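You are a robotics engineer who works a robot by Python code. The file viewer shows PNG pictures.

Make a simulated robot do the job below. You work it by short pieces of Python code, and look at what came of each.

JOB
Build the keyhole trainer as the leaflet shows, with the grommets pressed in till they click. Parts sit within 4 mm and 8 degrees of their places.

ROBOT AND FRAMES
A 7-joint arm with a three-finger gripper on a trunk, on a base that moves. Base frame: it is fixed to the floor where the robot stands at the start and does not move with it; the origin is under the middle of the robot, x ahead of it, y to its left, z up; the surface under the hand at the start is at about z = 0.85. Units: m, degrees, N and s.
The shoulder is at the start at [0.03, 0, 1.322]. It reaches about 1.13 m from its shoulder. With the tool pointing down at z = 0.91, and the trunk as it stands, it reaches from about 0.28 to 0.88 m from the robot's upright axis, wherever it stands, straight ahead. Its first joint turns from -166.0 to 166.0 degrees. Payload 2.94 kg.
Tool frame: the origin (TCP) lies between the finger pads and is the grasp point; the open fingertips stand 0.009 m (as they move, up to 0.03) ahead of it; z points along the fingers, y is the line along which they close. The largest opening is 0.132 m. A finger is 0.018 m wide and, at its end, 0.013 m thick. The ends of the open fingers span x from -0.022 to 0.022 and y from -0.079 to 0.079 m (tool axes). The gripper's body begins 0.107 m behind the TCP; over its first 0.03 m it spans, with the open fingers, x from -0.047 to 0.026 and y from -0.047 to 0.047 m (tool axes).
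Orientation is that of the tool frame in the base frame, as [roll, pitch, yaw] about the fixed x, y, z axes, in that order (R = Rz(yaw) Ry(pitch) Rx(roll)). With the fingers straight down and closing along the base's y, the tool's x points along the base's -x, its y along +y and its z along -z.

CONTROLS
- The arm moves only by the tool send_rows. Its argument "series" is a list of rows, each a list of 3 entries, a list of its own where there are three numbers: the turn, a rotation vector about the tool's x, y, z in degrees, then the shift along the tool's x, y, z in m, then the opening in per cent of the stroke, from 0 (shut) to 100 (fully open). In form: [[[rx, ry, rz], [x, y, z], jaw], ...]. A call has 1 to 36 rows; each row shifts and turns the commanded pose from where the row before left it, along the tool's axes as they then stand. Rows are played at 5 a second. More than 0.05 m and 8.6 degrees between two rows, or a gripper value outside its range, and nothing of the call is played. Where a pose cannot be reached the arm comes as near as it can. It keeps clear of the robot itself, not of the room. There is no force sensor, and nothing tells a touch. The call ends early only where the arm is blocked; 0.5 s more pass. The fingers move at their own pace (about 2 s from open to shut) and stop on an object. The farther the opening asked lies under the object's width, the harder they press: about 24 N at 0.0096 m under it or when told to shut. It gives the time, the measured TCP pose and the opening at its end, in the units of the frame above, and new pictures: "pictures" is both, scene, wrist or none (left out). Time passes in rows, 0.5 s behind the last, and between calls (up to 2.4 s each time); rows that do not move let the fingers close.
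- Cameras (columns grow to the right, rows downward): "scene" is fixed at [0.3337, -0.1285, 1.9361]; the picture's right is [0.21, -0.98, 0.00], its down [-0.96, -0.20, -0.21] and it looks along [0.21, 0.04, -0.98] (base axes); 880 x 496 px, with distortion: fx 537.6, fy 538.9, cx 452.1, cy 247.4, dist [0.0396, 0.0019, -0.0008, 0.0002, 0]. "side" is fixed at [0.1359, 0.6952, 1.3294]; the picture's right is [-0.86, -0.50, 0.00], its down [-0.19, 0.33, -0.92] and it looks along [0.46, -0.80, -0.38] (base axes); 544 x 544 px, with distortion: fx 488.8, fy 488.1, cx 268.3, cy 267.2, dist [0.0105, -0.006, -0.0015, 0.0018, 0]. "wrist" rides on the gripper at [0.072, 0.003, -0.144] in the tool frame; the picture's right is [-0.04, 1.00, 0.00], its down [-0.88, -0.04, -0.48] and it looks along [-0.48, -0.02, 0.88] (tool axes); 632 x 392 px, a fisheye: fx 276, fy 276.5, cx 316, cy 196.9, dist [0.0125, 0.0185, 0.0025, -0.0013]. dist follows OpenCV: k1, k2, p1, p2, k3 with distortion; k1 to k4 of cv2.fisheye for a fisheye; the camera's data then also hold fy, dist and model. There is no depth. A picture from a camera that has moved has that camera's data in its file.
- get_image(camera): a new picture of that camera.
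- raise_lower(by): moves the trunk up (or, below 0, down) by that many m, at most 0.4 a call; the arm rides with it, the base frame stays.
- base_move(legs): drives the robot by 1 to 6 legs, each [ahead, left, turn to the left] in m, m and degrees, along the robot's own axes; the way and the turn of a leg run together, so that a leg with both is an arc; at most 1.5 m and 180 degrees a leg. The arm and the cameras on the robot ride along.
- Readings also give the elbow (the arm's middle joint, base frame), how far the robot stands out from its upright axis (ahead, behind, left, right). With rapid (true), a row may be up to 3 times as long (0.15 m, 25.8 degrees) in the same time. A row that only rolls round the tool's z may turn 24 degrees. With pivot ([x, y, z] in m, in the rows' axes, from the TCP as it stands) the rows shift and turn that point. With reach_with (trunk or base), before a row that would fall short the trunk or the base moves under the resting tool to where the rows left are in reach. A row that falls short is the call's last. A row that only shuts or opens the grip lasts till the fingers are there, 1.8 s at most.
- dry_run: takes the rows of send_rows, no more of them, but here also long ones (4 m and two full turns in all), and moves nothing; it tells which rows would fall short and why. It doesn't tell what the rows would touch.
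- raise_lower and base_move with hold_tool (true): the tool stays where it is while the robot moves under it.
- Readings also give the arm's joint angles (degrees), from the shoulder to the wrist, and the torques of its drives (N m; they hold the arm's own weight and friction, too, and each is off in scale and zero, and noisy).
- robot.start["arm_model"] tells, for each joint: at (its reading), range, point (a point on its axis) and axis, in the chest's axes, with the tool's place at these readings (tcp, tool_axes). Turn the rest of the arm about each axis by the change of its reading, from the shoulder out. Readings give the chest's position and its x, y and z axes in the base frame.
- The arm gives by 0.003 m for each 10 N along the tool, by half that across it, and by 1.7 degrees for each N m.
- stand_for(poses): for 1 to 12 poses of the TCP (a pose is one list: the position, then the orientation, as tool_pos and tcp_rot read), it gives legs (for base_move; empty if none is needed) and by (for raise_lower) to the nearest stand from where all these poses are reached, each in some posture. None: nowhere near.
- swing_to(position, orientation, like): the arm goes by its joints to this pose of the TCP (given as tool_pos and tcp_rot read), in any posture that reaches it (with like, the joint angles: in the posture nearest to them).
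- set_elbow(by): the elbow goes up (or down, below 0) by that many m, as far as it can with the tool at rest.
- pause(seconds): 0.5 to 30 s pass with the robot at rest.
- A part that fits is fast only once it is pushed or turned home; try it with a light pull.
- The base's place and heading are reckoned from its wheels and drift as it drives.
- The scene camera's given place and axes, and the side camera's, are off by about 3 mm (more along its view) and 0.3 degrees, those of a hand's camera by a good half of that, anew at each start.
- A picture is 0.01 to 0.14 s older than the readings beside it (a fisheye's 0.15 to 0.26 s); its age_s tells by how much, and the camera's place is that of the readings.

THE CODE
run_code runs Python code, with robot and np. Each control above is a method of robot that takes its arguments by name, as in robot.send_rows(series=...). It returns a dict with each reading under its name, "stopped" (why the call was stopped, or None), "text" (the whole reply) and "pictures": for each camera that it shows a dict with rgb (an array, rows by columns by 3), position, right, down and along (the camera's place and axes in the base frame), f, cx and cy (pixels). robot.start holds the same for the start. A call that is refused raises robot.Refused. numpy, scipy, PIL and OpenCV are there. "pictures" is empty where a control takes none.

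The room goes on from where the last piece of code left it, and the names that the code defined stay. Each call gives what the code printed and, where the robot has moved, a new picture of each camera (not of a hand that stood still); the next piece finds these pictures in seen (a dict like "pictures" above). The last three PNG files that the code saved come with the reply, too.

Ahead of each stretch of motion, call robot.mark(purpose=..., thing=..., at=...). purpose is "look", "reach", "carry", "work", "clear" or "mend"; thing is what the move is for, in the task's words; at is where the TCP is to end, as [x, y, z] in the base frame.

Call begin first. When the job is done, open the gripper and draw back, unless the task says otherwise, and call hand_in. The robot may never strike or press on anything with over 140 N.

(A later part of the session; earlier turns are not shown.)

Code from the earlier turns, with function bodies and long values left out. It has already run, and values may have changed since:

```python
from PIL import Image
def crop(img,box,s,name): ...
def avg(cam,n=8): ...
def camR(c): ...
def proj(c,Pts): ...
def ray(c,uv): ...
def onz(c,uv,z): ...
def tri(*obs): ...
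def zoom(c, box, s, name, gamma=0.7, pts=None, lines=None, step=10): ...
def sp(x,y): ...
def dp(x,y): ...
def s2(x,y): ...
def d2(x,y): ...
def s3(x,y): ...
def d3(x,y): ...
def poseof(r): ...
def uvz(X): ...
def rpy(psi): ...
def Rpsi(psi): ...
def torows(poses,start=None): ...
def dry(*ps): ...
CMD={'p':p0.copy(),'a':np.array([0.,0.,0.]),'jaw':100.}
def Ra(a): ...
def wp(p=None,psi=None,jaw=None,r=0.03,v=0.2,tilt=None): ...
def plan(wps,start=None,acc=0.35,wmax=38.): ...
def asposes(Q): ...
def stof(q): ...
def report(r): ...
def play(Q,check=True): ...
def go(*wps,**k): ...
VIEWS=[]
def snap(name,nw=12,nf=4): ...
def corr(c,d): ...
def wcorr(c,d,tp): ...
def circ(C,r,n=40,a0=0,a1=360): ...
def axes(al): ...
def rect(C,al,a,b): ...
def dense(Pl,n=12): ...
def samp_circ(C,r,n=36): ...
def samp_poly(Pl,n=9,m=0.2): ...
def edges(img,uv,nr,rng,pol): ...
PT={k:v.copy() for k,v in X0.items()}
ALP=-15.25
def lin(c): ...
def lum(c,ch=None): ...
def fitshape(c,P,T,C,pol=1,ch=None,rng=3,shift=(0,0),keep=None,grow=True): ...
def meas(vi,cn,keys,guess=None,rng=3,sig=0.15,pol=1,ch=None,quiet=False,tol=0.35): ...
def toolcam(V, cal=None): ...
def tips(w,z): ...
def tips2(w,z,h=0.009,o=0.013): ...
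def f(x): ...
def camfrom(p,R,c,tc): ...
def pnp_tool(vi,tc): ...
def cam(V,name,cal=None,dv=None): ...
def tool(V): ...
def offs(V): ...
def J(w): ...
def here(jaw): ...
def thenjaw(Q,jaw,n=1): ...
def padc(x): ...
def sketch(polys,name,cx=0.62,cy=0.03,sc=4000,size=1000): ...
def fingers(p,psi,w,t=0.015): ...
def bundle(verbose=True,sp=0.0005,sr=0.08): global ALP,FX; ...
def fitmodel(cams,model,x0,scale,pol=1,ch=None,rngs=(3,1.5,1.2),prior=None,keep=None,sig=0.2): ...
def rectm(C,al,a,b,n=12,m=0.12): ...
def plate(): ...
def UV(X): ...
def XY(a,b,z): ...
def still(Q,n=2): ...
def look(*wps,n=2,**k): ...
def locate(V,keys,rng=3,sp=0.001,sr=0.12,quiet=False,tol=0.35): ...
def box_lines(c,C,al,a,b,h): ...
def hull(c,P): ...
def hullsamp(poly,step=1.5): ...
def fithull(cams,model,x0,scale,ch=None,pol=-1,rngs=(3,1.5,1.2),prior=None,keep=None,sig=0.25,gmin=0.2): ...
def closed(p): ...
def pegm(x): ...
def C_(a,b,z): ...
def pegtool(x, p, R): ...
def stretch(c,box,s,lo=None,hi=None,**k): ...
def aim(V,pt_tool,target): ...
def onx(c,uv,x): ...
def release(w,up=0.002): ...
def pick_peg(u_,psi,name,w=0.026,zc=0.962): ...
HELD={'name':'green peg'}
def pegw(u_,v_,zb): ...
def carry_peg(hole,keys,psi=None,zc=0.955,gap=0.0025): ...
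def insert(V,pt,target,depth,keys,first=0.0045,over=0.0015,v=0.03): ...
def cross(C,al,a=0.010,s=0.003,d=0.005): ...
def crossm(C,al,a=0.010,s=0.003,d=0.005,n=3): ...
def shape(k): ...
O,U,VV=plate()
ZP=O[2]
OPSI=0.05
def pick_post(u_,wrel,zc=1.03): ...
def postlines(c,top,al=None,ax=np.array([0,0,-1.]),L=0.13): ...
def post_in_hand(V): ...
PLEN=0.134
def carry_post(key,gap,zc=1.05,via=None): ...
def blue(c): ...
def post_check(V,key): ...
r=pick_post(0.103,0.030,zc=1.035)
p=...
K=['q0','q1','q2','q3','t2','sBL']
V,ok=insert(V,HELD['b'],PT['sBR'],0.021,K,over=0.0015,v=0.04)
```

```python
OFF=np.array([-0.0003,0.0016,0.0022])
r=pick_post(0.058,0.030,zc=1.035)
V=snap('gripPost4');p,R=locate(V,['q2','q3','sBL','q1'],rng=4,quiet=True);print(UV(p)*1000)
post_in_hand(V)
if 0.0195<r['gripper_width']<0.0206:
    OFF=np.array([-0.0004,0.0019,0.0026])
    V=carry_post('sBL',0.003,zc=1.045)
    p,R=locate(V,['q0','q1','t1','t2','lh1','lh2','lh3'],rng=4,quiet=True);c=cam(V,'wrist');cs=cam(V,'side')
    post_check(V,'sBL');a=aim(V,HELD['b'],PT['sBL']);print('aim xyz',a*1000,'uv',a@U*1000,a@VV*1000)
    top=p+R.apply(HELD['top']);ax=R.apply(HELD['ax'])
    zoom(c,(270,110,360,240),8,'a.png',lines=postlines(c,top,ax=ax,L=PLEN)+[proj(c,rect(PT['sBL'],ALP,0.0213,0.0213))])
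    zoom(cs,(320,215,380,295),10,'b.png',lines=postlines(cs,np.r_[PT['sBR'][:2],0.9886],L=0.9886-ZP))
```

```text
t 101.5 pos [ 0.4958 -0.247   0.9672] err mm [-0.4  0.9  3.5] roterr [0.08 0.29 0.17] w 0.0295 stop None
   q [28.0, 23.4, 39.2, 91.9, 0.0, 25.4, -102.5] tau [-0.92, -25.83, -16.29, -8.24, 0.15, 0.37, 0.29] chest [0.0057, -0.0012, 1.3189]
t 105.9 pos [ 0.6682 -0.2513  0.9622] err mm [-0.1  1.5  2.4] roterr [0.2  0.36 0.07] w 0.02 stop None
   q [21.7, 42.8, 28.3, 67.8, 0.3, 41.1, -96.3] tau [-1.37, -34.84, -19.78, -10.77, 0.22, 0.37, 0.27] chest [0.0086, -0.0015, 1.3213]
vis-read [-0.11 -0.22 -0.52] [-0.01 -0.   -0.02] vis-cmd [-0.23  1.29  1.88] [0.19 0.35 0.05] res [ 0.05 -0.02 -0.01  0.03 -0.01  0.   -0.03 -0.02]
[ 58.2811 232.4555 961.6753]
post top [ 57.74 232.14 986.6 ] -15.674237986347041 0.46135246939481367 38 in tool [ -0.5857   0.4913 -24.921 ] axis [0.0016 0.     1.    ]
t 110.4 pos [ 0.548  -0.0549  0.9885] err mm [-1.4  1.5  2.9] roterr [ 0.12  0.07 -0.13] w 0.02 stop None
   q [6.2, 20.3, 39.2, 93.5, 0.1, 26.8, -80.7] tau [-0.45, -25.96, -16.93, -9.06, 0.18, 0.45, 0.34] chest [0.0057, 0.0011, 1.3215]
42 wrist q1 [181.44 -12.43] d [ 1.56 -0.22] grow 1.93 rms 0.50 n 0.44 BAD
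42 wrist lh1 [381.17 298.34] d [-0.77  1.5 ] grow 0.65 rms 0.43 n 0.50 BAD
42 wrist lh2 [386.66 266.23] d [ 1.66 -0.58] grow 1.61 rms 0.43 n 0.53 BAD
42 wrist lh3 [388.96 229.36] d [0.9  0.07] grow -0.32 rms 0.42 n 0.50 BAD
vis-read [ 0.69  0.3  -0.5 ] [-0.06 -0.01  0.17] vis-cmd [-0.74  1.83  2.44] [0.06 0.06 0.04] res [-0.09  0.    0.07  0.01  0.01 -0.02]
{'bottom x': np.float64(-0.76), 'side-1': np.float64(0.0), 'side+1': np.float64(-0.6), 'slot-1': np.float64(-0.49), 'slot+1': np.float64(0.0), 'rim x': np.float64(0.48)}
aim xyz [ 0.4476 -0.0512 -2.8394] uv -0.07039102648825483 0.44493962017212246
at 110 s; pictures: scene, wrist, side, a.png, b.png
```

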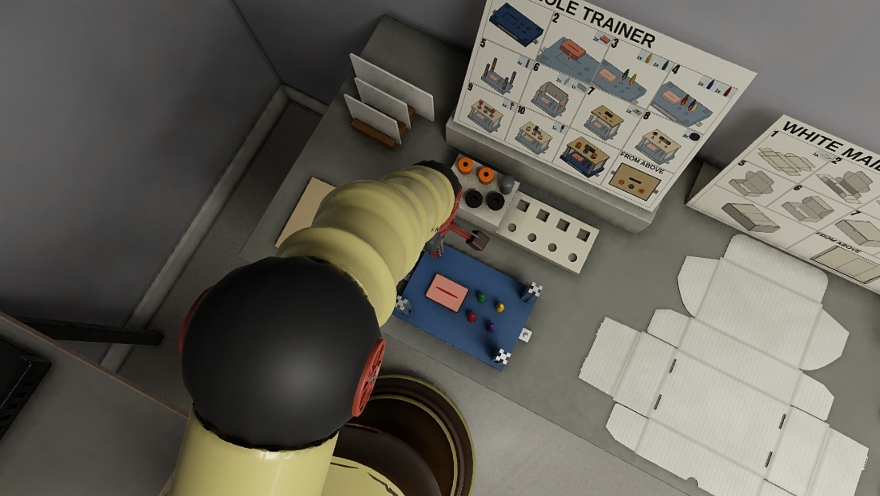

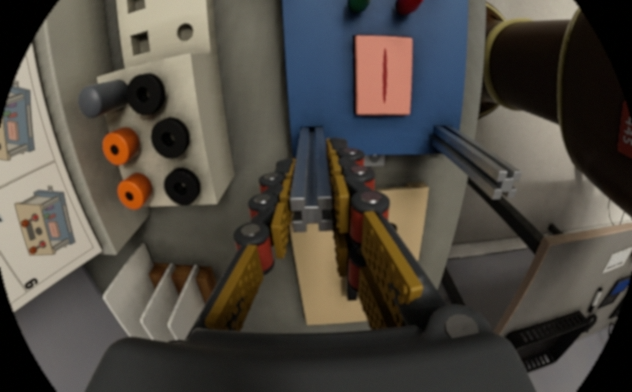

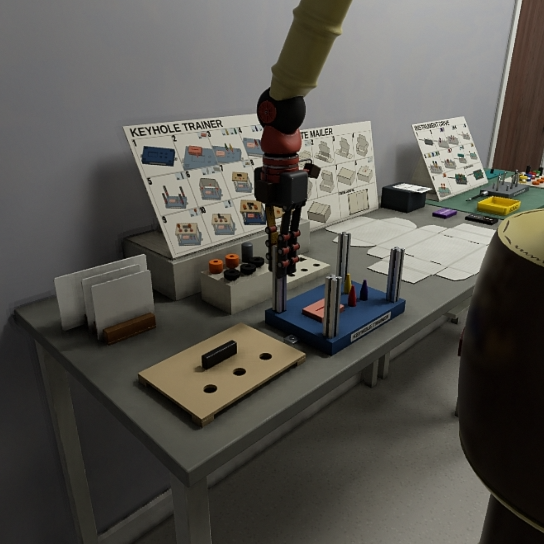

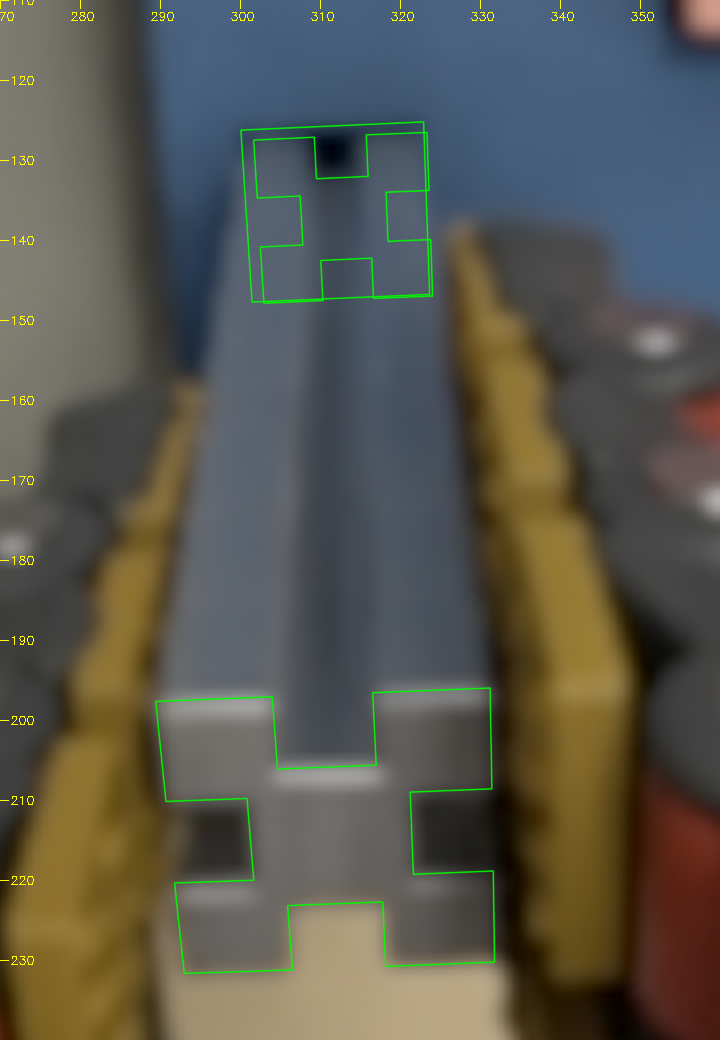

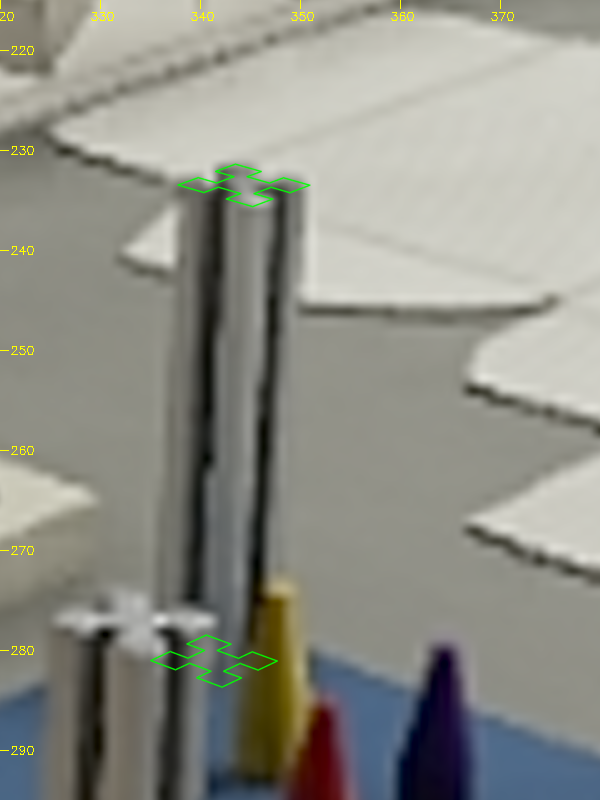

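```python
PT['pad2']=XY(-0.0425,0,0.8862)
_shape2=shape
def shape(k):
    if k=='pad2': return samp_poly(rect(PT['pad2'],ALP,0.0691,0.0488),n=12,m=0.12)
    return _shape2(k)
ob=[]
for vi,cn in((10,'wrist'),(29,'wrist'),(31,'wrist'),(28,'wrist'),(29,'scene'),(42,'scene')):
    lin(VIEWS[vi][cn]);c=cam(VIEWS[vi],cn);f=fitshape(c,*shape('pad2'),PT['pad2'],pol=-1,rng=2);print(vi,cn,f['d'],f['grow'],f['rms']);ob.append((c,f['uv']))
X,e=tri(*ob[:3],*ob[4:]);print(UV(X)*1000,e)
PT['pad2']=np.mean([onz(c,uv,0.8862)[0] for c,uv in ob[:3]],0);print(UV(PT['pad2'])*1000)
_meas=meas
def meas(vi,cn,keys,guess=None,rng=3,sig=0.15,pol=1,ch=None,quiet=False,tol=0.35):
    for k in keys: _meas(vi,cn,[k],guess,rng,0.25 if k=='pad2' else sig,-1 if k=='pad2' else pol,ch,quiet,tol)
K=['q0','t1','t2','pad2']
locate(V,K,rng=3);HELD['b'][1]=-0.0003
post_check(V,'sBL');a=aim(V,HELD['b'],PT['sBL']);print('aim xyz',a*1000,'uv',a@U*1000,a@VV*1000)
if np.linalg.norm(a[:2])<0.001:
    V,ok=insert(V,HELD['b'],PT['sBL'],0.0215,K,over=0.0015,v=0.04);print(ok)
```

```text
10 wrist [0.1619 0.166 ] -0.006498504404731208 0.12362601913665858
29 wrist [ 0.3662 -0.2507] -0.017612691676496553 0.14621994297214166
31 wrist [0.464  0.0261] -0.08798199333303616 0.1702510662593791
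28 wrist [0.5355 0.2554] -0.07192546399832055 0.10065982862242191
29 scene [-0.1016  0.1181] -0.09463828485051115 0.11903678504774076
42 scene [-0.0991  0.1289] -0.10700333994356936 0.10985710034730448
[-42.5427  -0.2682 886.07  ] [array([ 0.21, -0.19]), array([-0.03,  0.25]), array([-0.1 , -0.03]), array([0.02, 0.  ]), array([ 0.02, -0.01])]
[-42.5064  -0.2861 886.2   ]
42 wrist q0 [184.53  31.56] d [ 0.09 -0.01] grow 0.22 rms 0.08 n 1.00 
42 wrist t1 [128.88 195.79] d [-0.08 -0.01] grow 0.21 rms 0.08 n 1.00 
42 wrist t2 [114.04 149.41] d [-0.02  0.01] grow 0.24 rms 0.08 n 1.00 
42 wrist pad2 [384.34  75.22] d [-0.02  0.1 ] grow -0.14 rms 0.14 n 1.00 
vis-read [ 0.66  0.25 -0.47] [-0.05 -0.01  0.18] vis-cmd [-0.77  1.78  2.46] [0.07 0.06 0.05] res [-0.08  0.01  0.06  0.01  0.01 -0.01  0.01 -0.03]
{'bottom x': np.float64(-0.72), 'side-1': np.float64(0.28), 'side+1': np.float64(-0.32), 'slot-1': np.float64(-0.22), 'slot+1': np.float64(0.35), 'rim x': np.float64(0.48)}
aim xyz [ 0.1944  0.0633 -2.86  ] uv -0.11297384511374232 0.17037731492162314
t 111.3 pos [ 0.5492 -0.0552  0.9816] err mm [-0.4  1.2  3.4] roterr [ 0.15  0.17 -0.13] w 0.02 stop None
   q [6.1, 21.2, 39.4, 92.9, 0.1, 26.4, -80.6] tau [-0.86, -27.31, -16.65, -8.84, 0.23, 0.04, 0.27] chest [0.0058, 0.0012, 1.3215]
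vis-read [0.39 0.54 1.31] [-0.04 -0.02  0.16] vis-cmd [-0.04  1.71  4.7 ] [0.11 0.14 0.03] res [-0.06  0.03  0.02 -0.01 -0.    0.02  0.12 -0.06]
aim [-0.5748 -0.0012  2.26  ]
t 112.1 pos [ 0.5482 -0.0549  0.962 ] err mm [-1.1  1.5  2.3] roterr [ 0.1  -0.03 -0.13] w 0.02 stop None
   q [6.1, 22.9, 40.1, 92.0, 0.2, 24.7, -80.8] tau [-0.56, -26.5, -15.5, -7.73, 0.28, 0.24, 0.26] chest [0.0055, 0.0012, 1.3215]
44 wrist pad2 [391.85  76.79] d [ 0.11 -0.82] grow -0.89 rms 0.22 n 1.00 BAD
vis-read [1.57 0.46 3.5 ] [-0.08 -0.07  0.09] vis-cmd [0.43 1.93 5.8 ] [ 0.01 -0.09 -0.04] res [-0.02 -0.03  0.04 -0.02 -0.04  0.06]
aim [-1.1995 -0.0396 19.662 ]
False
at 112 s; pictures: scene, wrist, side
```

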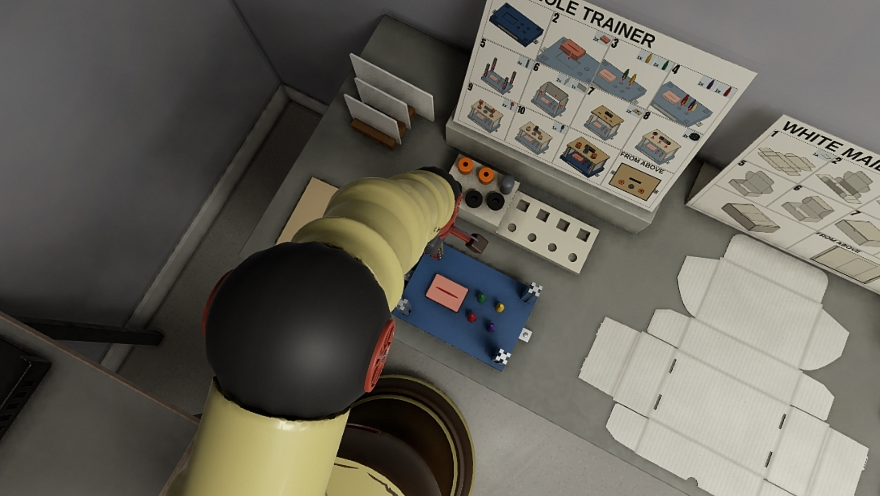

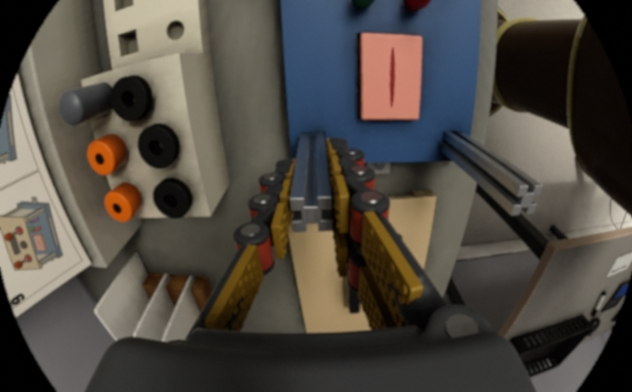

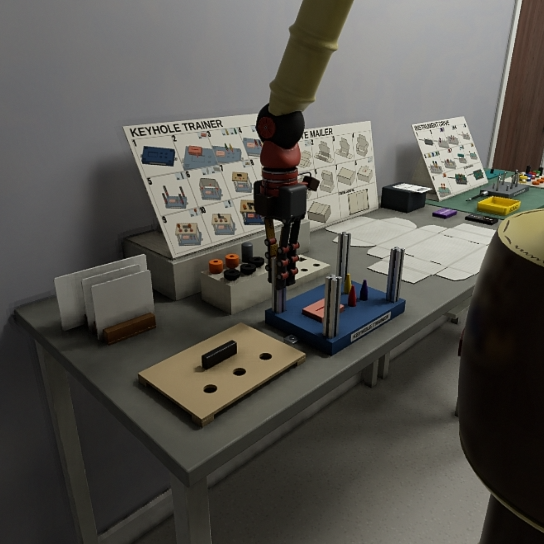

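```python
def panel(x):
    # u,v (of bottom middle), zb, W,H,t, yaw, lean
    C=XY(x[0],x[1],x[2]);u,v=axes(x[6]);l=np.radians(x[7]);up=np.array([0,0,1.])*np.cos(l)+v*np.sin(l);n=v*np.cos(l)-np.array([0,0,1.])*np.sin(l)
    return np.array([C+a*u*x[3]/2+b*n*x[5]/2+c_*up*x[4] for c_ in(0,1) for b in(-1,1) for a in(-1,1)])
BE=[(0,1),(2,3),(4,5),(6,7),(0,2),(1,3),(4,6),(5,7),(0,4),(1,5),(2,6),(3,7)]
def blines(c,B): return [proj(c,np.linspace(B[i],B[j],12)) for i,j in BE]
for k in('w1L','w1R','w2L','w2R','w3L','w3R'): print(k,np.round(UV(PT[k])*1000,1))
PAN=[np.array([-0.3335,0.2415,0.854,0.118,0.110,0.004,ALP,0]),np.array([-0.3325,0.2815,0.854,0.118,0.110,0.004,ALP,0]),np.array([-0.331,0.3215,0.854,0.188,0.110,0.004,ALP,0])]
c=cam(VIEWS[0],'side');zoom(c,(48,248,168,350),11,'a.png',lines=sum([blines(c,panel(x)) for x in PAN],[]))
c=cam(VIEWS[0],'scene');zoom(c,(338,46,442,156),11,'b.png',lines=sum([blines(c,panel(x)) for x in PAN],[]))
c=cam(VIEWS[29],'wrist');zoom(c,(35,232,170,365),9,'c.png',lines=sum([blines(c,panel(x)) for x in PAN],[]))
```

```text
w1L [-392.9  243.6  964. ]
w1R [-275.6  241.2  964. ]
w2L [-391.9  283.4  964. ]
w2R [-274.3  281.2  964. ]
w3L [-425.1  325.3  964. ]
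w3R [-237.9  320.7  964. ]
at 112 s; pictures: a.png, b.png, c.png
```

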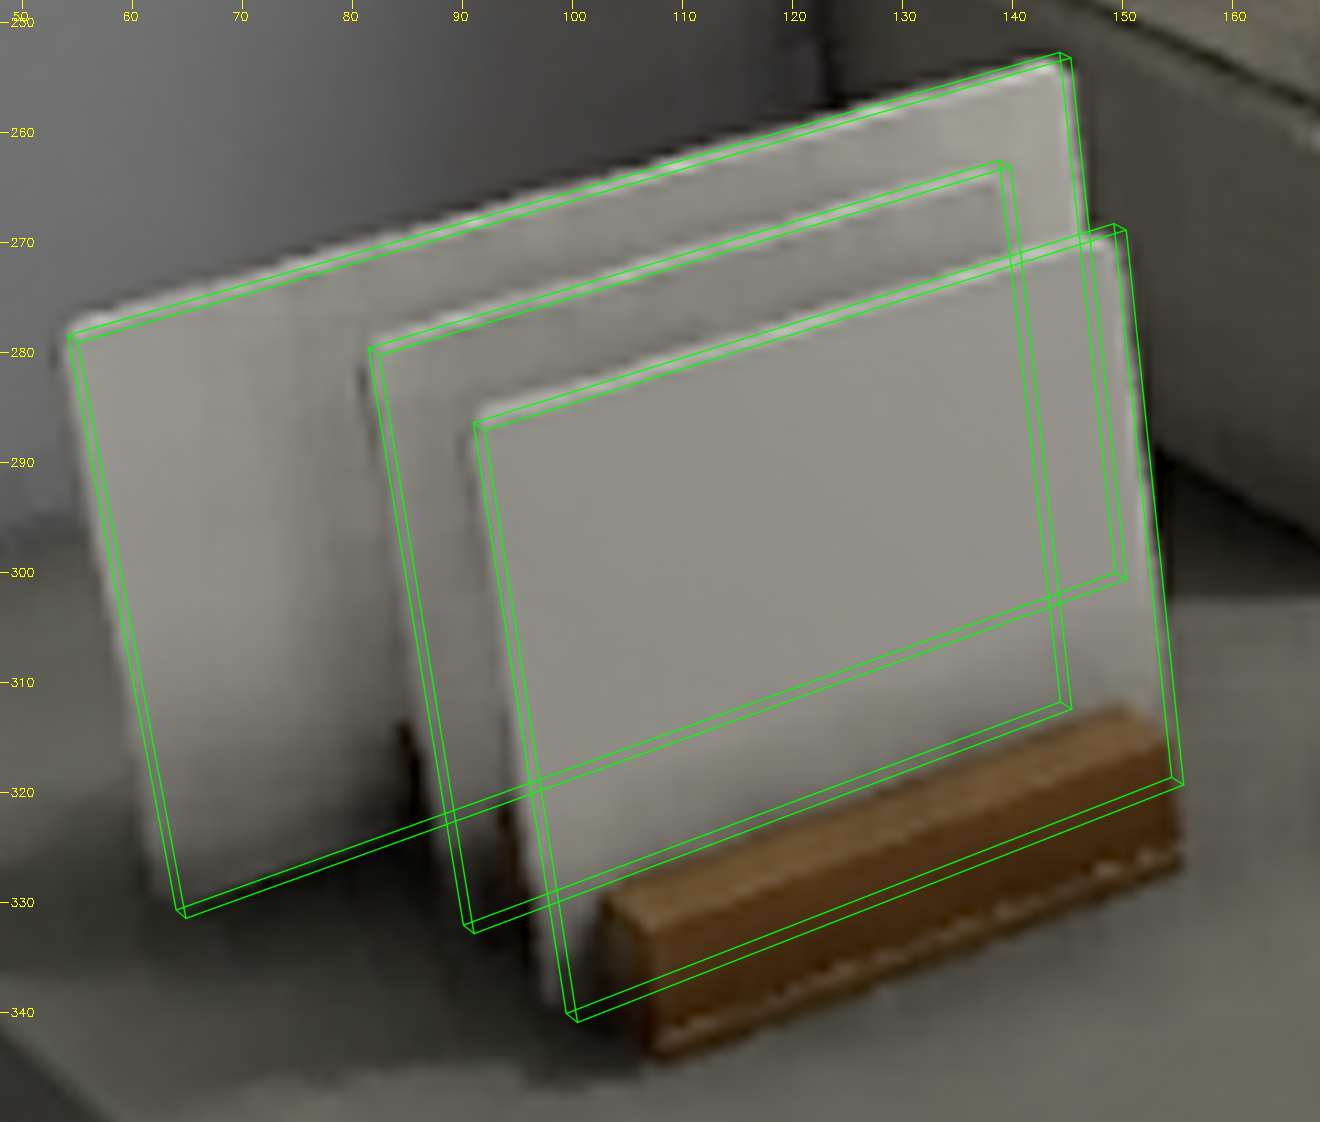

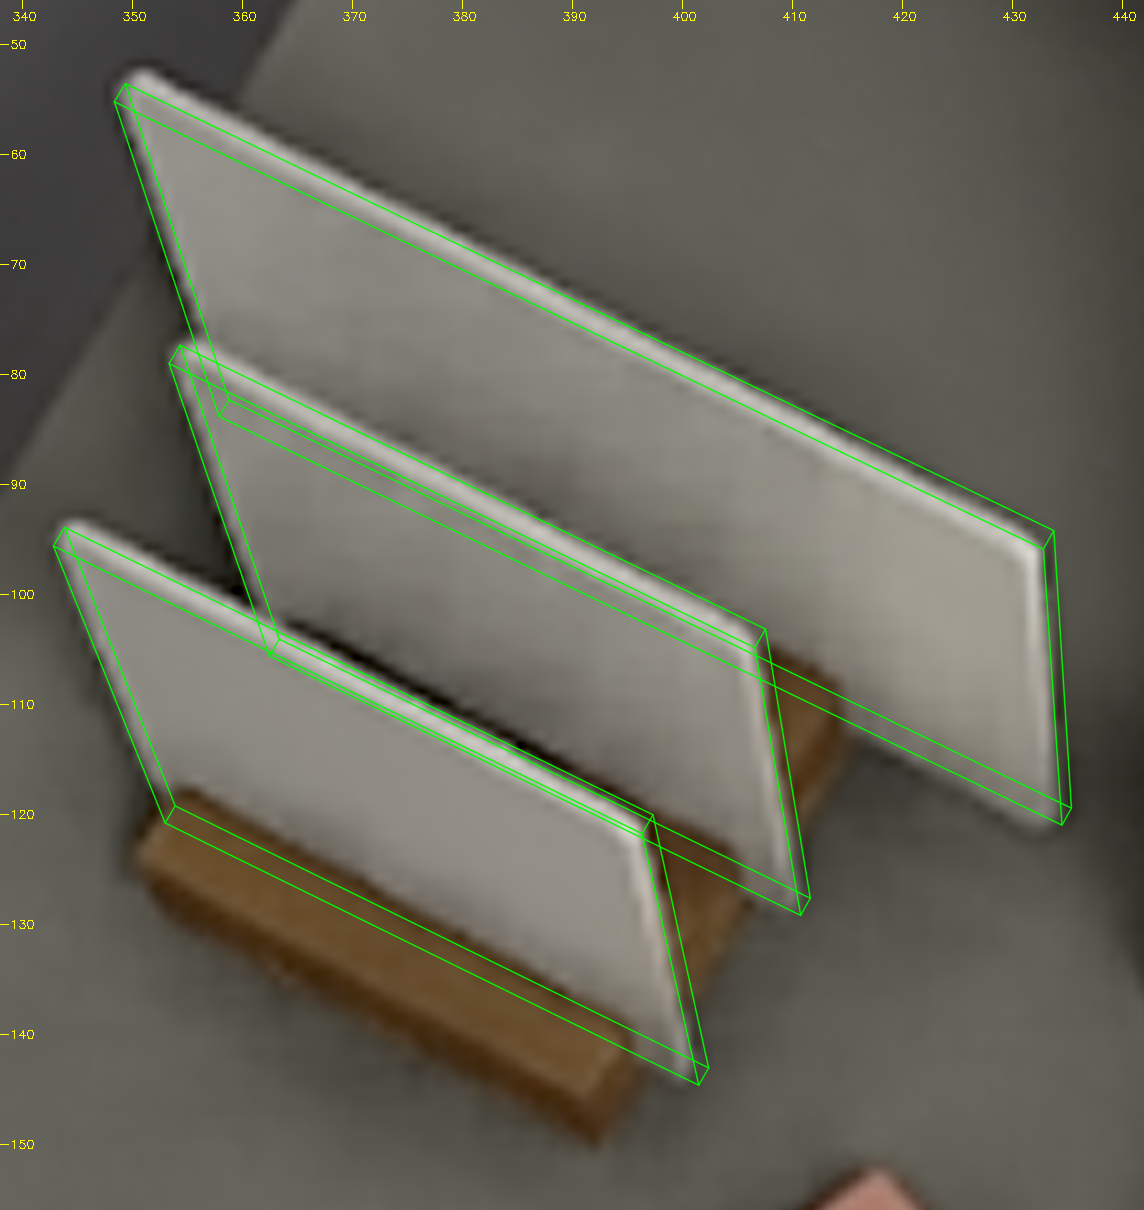

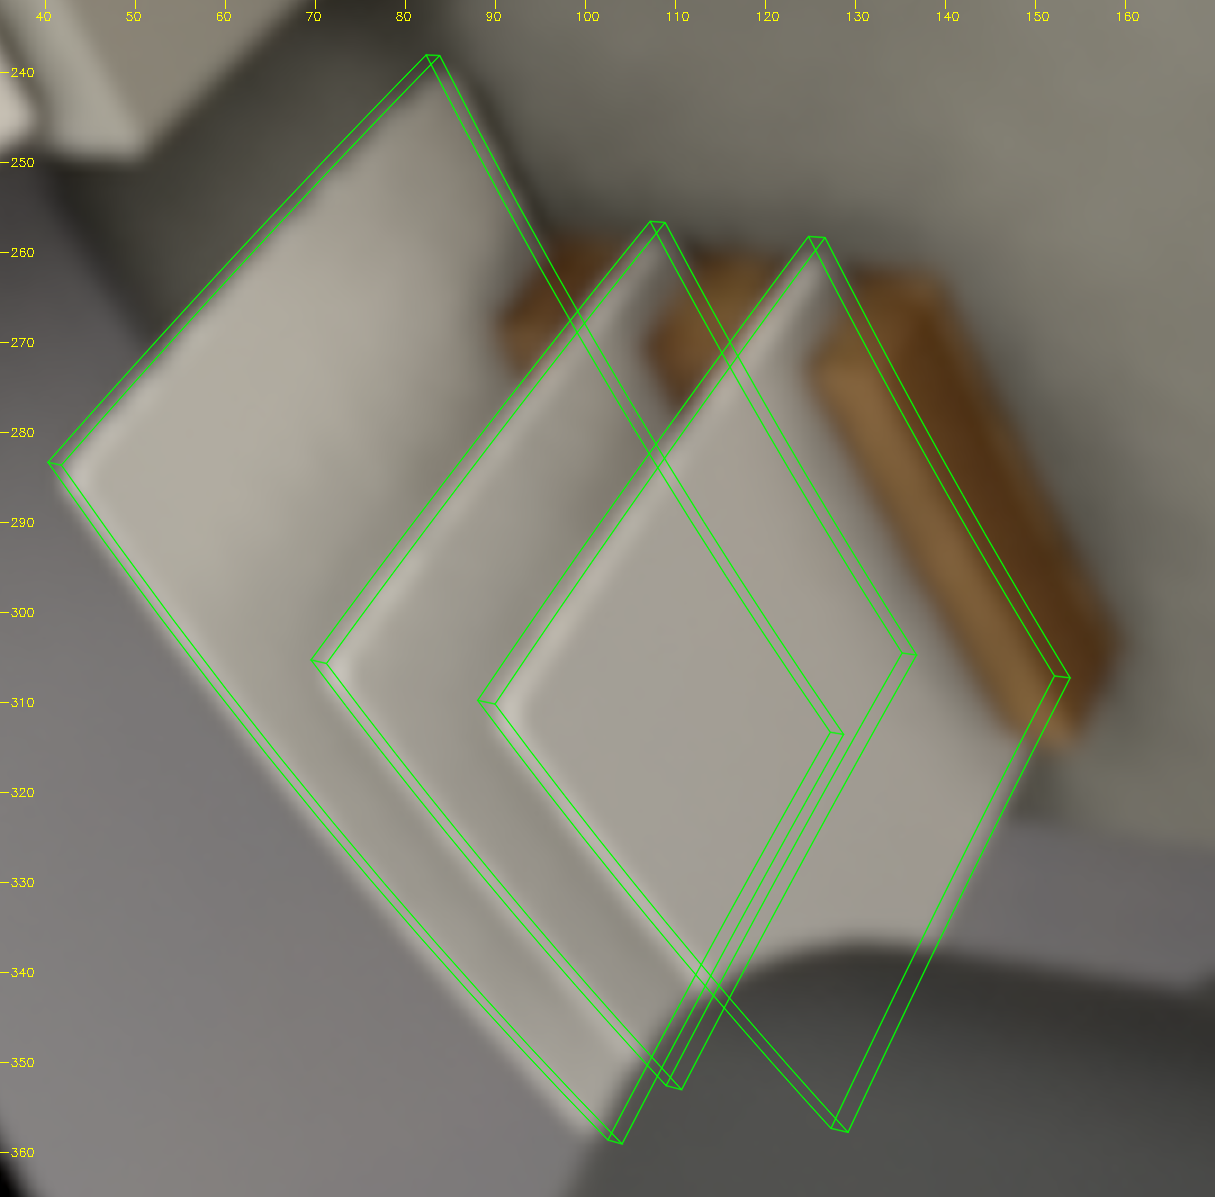

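```python
def boxframe(B):
    C=B.mean(0);E=np.array([B[1]-B[0],B[2]-B[0],B[4]-B[0]]);h=np.linalg.norm(E,axis=1)/2;return C,E/(2*h[:,None]),h
def silh(B,cp,n=14,m=0.08):
    C,E,h=boxframe(B);loc=E@(cp-C);out=[]
    for k in range(3):
        i,j=[a for a in range(3) if a!=k]
        if h[k]<0.005: continue
        for si in(-1,1):
            for sj in(-1,1):
                if (si*loc[i]>h[i])!=(sj*loc[j]>h[j]): out.append((k,i,j,si,sj))
    return out
def silpts(B,sl,n=16,m=0.08):
    C,E,h=boxframe(B);P=[];T=[];N=[]
    for k,i,j,si,sj in sl:
        for t in np.linspace(-1+2*m,1-2*m,n):
            P.append(C+E[k]*h[k]*t+si*E[i]*h[i]+sj*E[j]*h[j]);T.append(E[k]);N.append(si*E[i]+sj*E[j])
    return np.array(P),np.array(T),np.array(N)
def occluded(cp,P,B,grow=0.003):
    C,E,h=boxframe(B);h=h+grow;o=E@(cp-C);d=(P-cp)@E.T
    t1=(-h-o)/d;t2=(h-o)/d;tn=np.minimum(t1,t2).max(1);tf=np.maximum(t1,t2).min(1)
    return (tn<tf)&(tn<0.999)&(tf>0)
def fitbox(cs,boxf,x0,scale,prior,occ=(),mask=None,pol=-1,rngs=(2.5,1.5,1.2),n=16,m=0.08):
    sl=[silh(boxf(x0),np.array(c['position'])) for c in cs];vis=[]
    for j,c in enumerate(cs):
        P=silpts(boxf(x0),sl[j],n,m)[0];ok=np.ones(len(P),bool)
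        for B in occ: ok&=~occluded(np.array(c['position']),P,B)
        uv=proj(c,P)
        if c['model']=='fisheye': ok&=(uv[:,1]<326)&(uv[:,1]>3)&(np.hypot(uv[:,0]-316,uv[:,1]-197)<312)
        if mask is not None: ok&=mask(uv,j)
        vis.append(ok)
    return fitmodel(cs,lambda x,j:silpts(boxf(x),sl[j],n,m),x0,scale,pol=pol,rngs=rngs,prior=prior,keep=lambda uv,j:vis[j])
cs=[]
for vi,cn in((0,'scene'),(0,'side'),(29,'wrist'),(31,'wrist'),(42,'wrist'),(0,'wrist')): lin(VIEWS[vi][cn]);cs.append(cam(VIEWS[vi],cn))
for x in PAN: x[6]=ALP-1.2;x[0]-=0.001;x[1]+=0.001;x[3]-=0.001
rack=panel(np.array([-0.333,0.280,0.85,0.102,0.026,0.112,ALP-1.2,0]))
for it in range(2):
  for i in range(3):
    x,inf=fitbox(cs,panel,PAN[i],[.001]*6+[1,1],np.array([1,1,0.002,1,1,0.0005,5,3]),occ=[panel(PAN[j]) for j in range(3) if j!=i]+[rack],rngs=(2,1.2),mask=lambda uv,j:np.ones(len(uv),bool) if j!=5 else (uv[:,0]>505))
    PAN[i]=x
    if it: print(np.round(x[:6]*1000,2),x[6:],'top',x[2]+x[4],inf['rms'],inf['n'],np.round(inf['sd'][:6]*1000,2))
c=cs[0];zoom(c,(338,46,442,156),9,'b.png',lines=sum([blines(c,panel(x)) for x in PAN],[]))
c=cam(VIEWS[2],'wrist');zoom(c,(205,205,375,335),7,'c.png',lines=sum([blines(c,panel(x)) for x in PAN],[]))
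```

```text
[-334.71  242.02  854.    116.78  110.95    3.46] [-16.9744  -0.2804] top 0.9649528511744507 0.21061932293457694 181 [0.07 0.14 2.   0.21 2.   0.26]
[-333.18  281.94  854.    117.66  111.46    3.59] [-17.3552  -0.4246] top 0.9654600349597354 0.17749398887075565 140 [0.11 0.2  2.   0.23 2.   0.3 ]
[-332.12  320.29  856.02  188.03  109.28    1.91] [-17.2271   0.864 ] top 0.9652997804899924 0.23727904582333204 157 [0.08 0.24 0.26 0.23 0.29 0.33]
at 112 s; pictures: b.png, c.png
```

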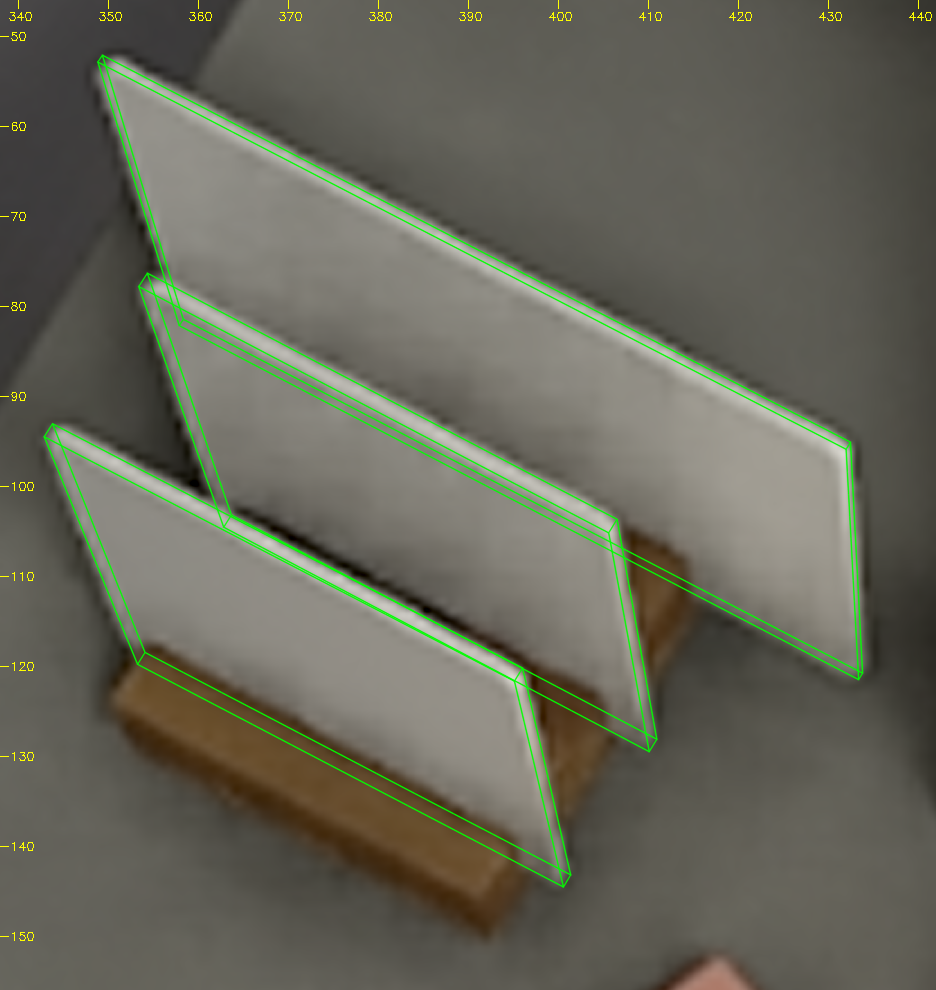

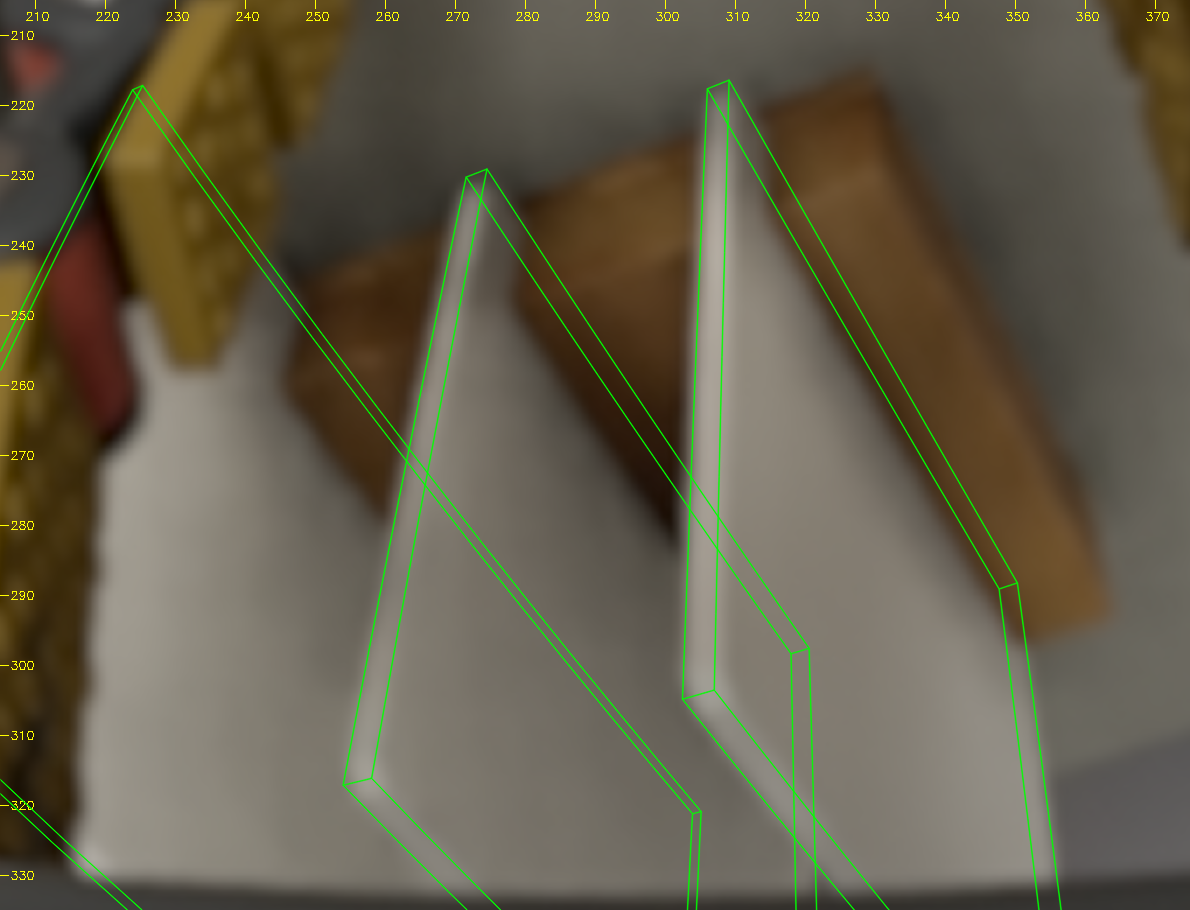

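```python
OFF=np.array([-0.0003,0.0014,0.0018])
RYAW=-17.2;PANTOP=0.9652
PC=[(-0.3347,0.2417),(-0.3333,0.2815),(-0.3321,0.3215)]
def pick_panel(i,wrel,zc=1.035,via=None):
    robot.mark(purpose='clear',thing=HELD['name'],at=[CMD['p'][0],CMD['p'][1],zc])
    Q=release(wrel,up=0.002);st=stof(Q[-1]);play(Q)
    nm='side panel' if i<2 else 'back panel'
    tg=XY(*PC[i],0.955)
    robot.mark(purpose='reach',thing=nm,at=tg.tolist());h=tg-OFF
    Q=plan([wp([st['p'][0],st['p'][1],zc],r=0.012,v=0.14),wp([h[0],h[1],1.018],psi=RYAW+90-OPSI,jaw=J(0.018),r=0.016),wp(h,v=0.09)])
    r=play(thenjaw(still(Q,1),0,3));HELD['name']=nm
    return r
r=pick_panel(0,0.030)
V=snap('gripPan1');p,R=locate(V,['lh1','lh2','lh3'],rng=4);print(UV(p)*1000)
c=cam(V,'wrist');cs=cam(V,'scene')
for i in range(3): PAN[i][[2,4,5]]=0.856,0.1092,0.004
zoom(c,(170,0,450,340),4,'a.png',lines=sum([blines(c,panel(x)) for x in PAN],[]))
POSTS=['BL','BR','FL','FR']
zoom(cs,(385,225,555,380),8,'b.png',lines=[proj(cs,cross(np.r_[PT['s'+k][:2],0.9886],ALP)) for k in POSTS])
```

```text
t 113.0 pos [ 0.5483 -0.0547  0.9625] err mm [-1.   1.7  0.8] roterr [ 0.12  0.07 -0.13] w 0.0296 stop None
   q [6.1, 22.8, 40.1, 92.1, 0.1, 24.8, -80.6] tau [-1.14, -27.06, -15.98, -7.89, 0.28, 0.36, 0.27] chest [0.0057, 0.0012, 1.3215]
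t 118.5 pos [0.7821 0.127  0.9561] err mm [-0.3  3.7  2.9] roterr [0.06 0.19 0.25] w 0.0041 stop None
   q [-9.4, 54.9, 21.5, 53.4, 0.1, 50.0, -63.6] tau [-1.45, -39.4, -20.36, -12.21, 0.19, 0.54, 0.25] chest [0.0102, 0.0032, 1.3201]
45 wrist lh1 [551.28 145.85] d [0.95 1.04] grow 0.11 rms 0.14 n 1.00 
45 wrist lh2 [560.11  91.15] d [1.1 1.1] grow 0.15 rms 0.08 n 1.00 
45 wrist lh3 [564.63  32.45] d [1.17 1.02] grow 0.21 rms 0.07 n 1.00 
vis-read [ 0.57 -0.89 -0.72] [-0.05 -0.05  0.03] vis-cmd [0.22 2.85 2.18] [0.01 0.14 0.28] res [-0.03  0.01 -0.03 -0.04  0.03  0.  ]
[-336.2398  241.8091  955.3805]
at 119 s; pictures: scene, wrist, side, a.png, b.png
```

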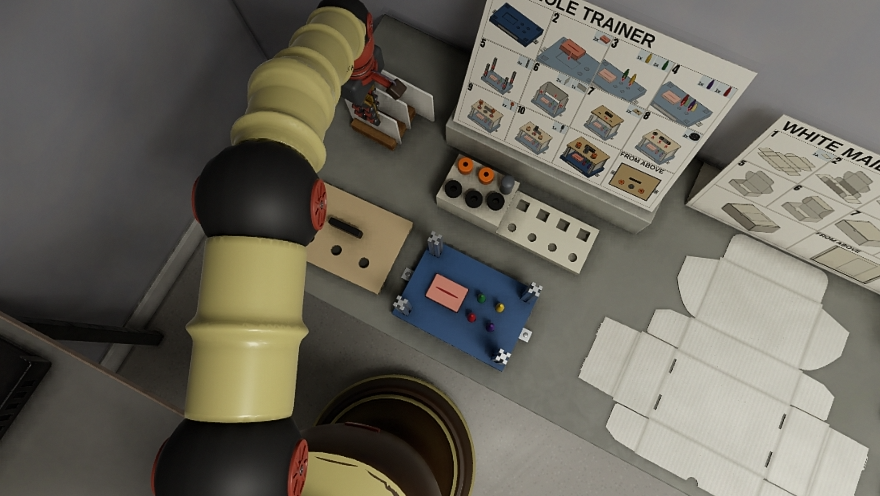

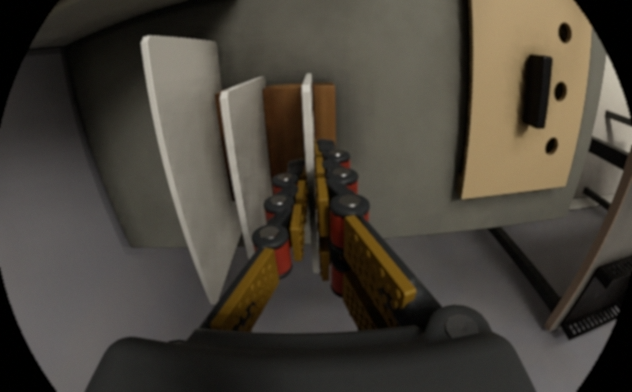

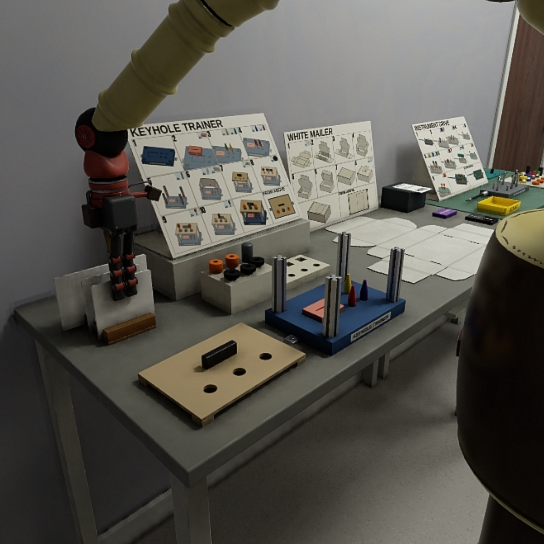

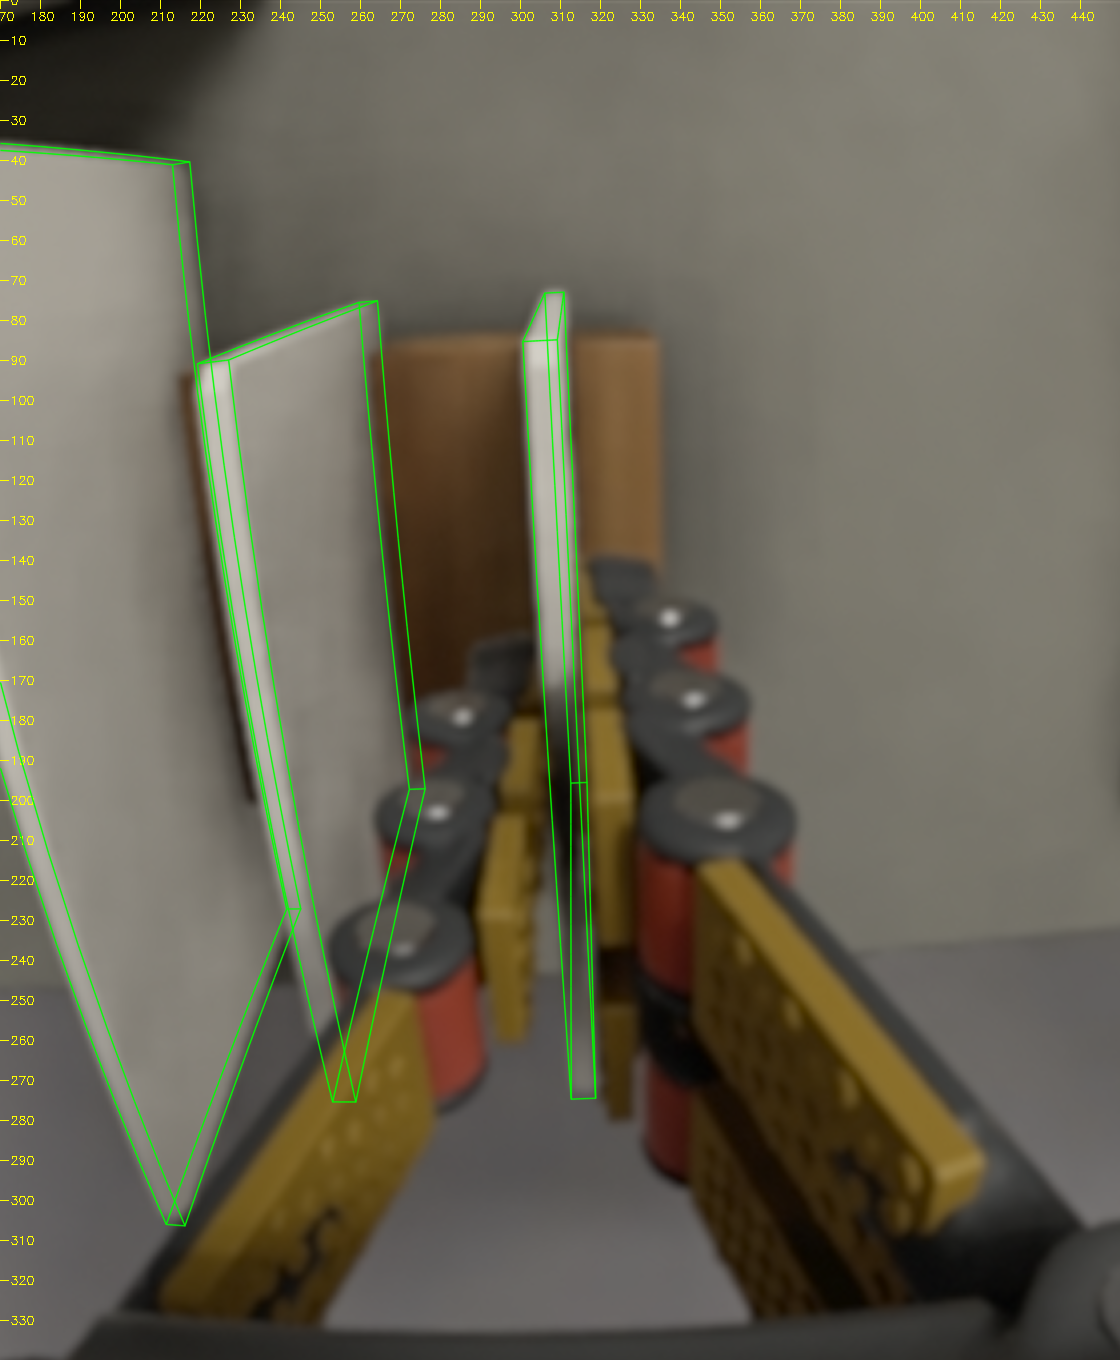

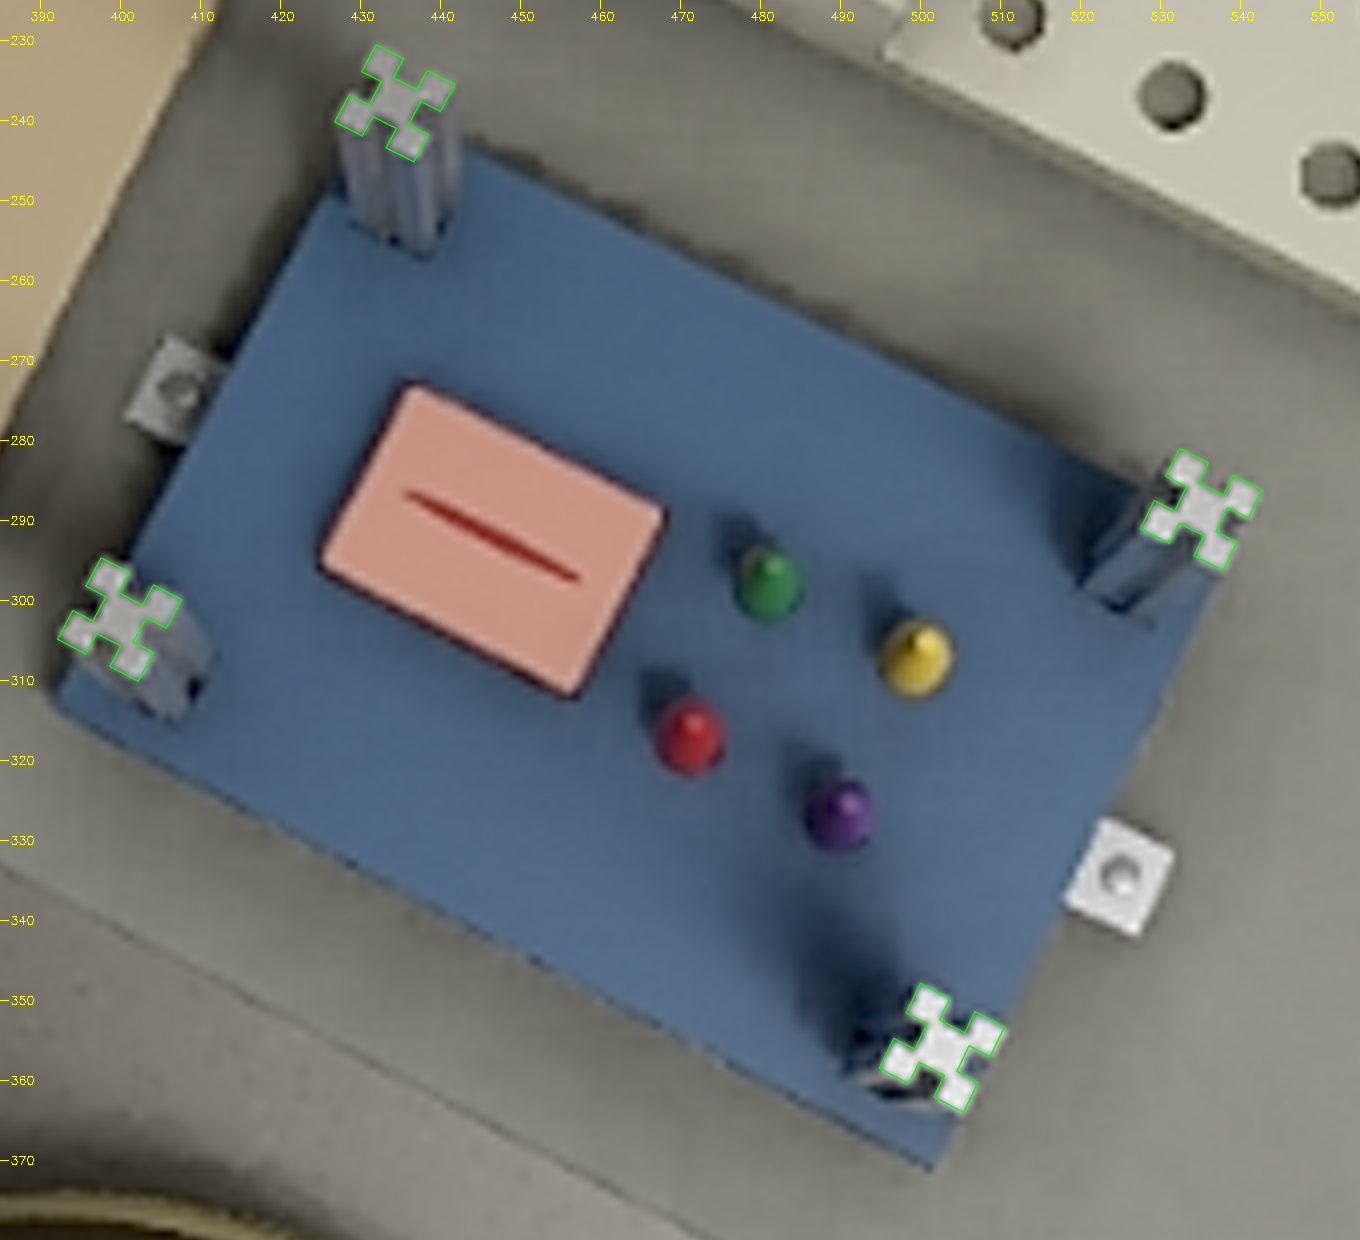

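```python
V=VIEWS[45];lin(V['scene']);lin(V['side']);cs=cam(V,'scene')
for k in POSTS:
    x,inf=fitmodel([cs],lambda x,j:crossm(np.r_[x[:2],0.9886],x[2],0.010+x[3],0.0031-x[3],0.005,n=2),np.r_[PT['s'+k][:2],ALP,0],[.001,.001,1,.001],pol=-1,rngs=(1.0,0.8))
    PT['T'+k]=np.r_[x[:2],0.9886];print(k,np.round(UV(PT['T'+k])*1000,2),round(x[2]-ALP,2),x[3],inf['rms'],inf['n'])
for k,vi in(('FL',42),('FR',38)):
    c=cam(VIEWS[vi],'wrist')
    x,inf=fitmodel([c,cs],lambda x,j:crossm(x[:3],x[3],0.010,0.0031,0.005,n=2),np.r_[PT['T'+k],ALP],[.001,.001,.001,1],pol=-1,rngs=(1.5,1.0))
    print(k,np.round(UV(x[:3])*1000,2),round(x[3]-ALP,2),inf['rms'],inf['n'])
c=cam(V,'wrist');p,R=tool(V)
B=panel(PAN[0]);print(R.inv().apply(B-p)*1000)
a=zoom(c,(290,62,330,112),18,None,step=5,lines=blines(c,B));b=stretch(c,(296,236,336,286),18,step=5,pts=proj(c,B))
Image.fromarray(np.hstack([a,b])).save('a.png')
cs=cam(V,'side');zoom(cs,(80,255,165,350),11,'b.png',lines=blines(cs,B))
```

```text
BL [-99.99  65.51 988.6 ] 1.03 -0.00021387267149264275 0.1371685646786502 40
BR [100.2   64.72 988.6 ] 0.23 -0.00029964000610560143 0.1382686346847543 40
FL [-99.67 -64.86 988.6 ] -0.24 -0.00021294807075749366 0.175487943965137 40
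FR [100.43 -65.31 988.6 ] -0.43 -0.00033287399159536075 0.12503444873867223 40
FL [-99.44 -65.   989.34] 0.15 0.28015757797487056 77
FR [100.51 -65.43 989.31] -0.14 0.25232259226698556 75
[[-56.9174   1.5108  99.3657]
 [ 59.8576   1.5133  99.424 ]
 [-56.9173  -2.4891  99.3367]
 [ 59.8577  -2.4866  99.395 ]
 [-56.863    2.3017  -9.8314]
 [ 59.912    2.3042  -9.7732]
 [-56.8629  -1.6982  -9.8604]
 [ 59.9121  -1.6957  -9.8021]]
at 119 s; pictures: a.png, b.png
```

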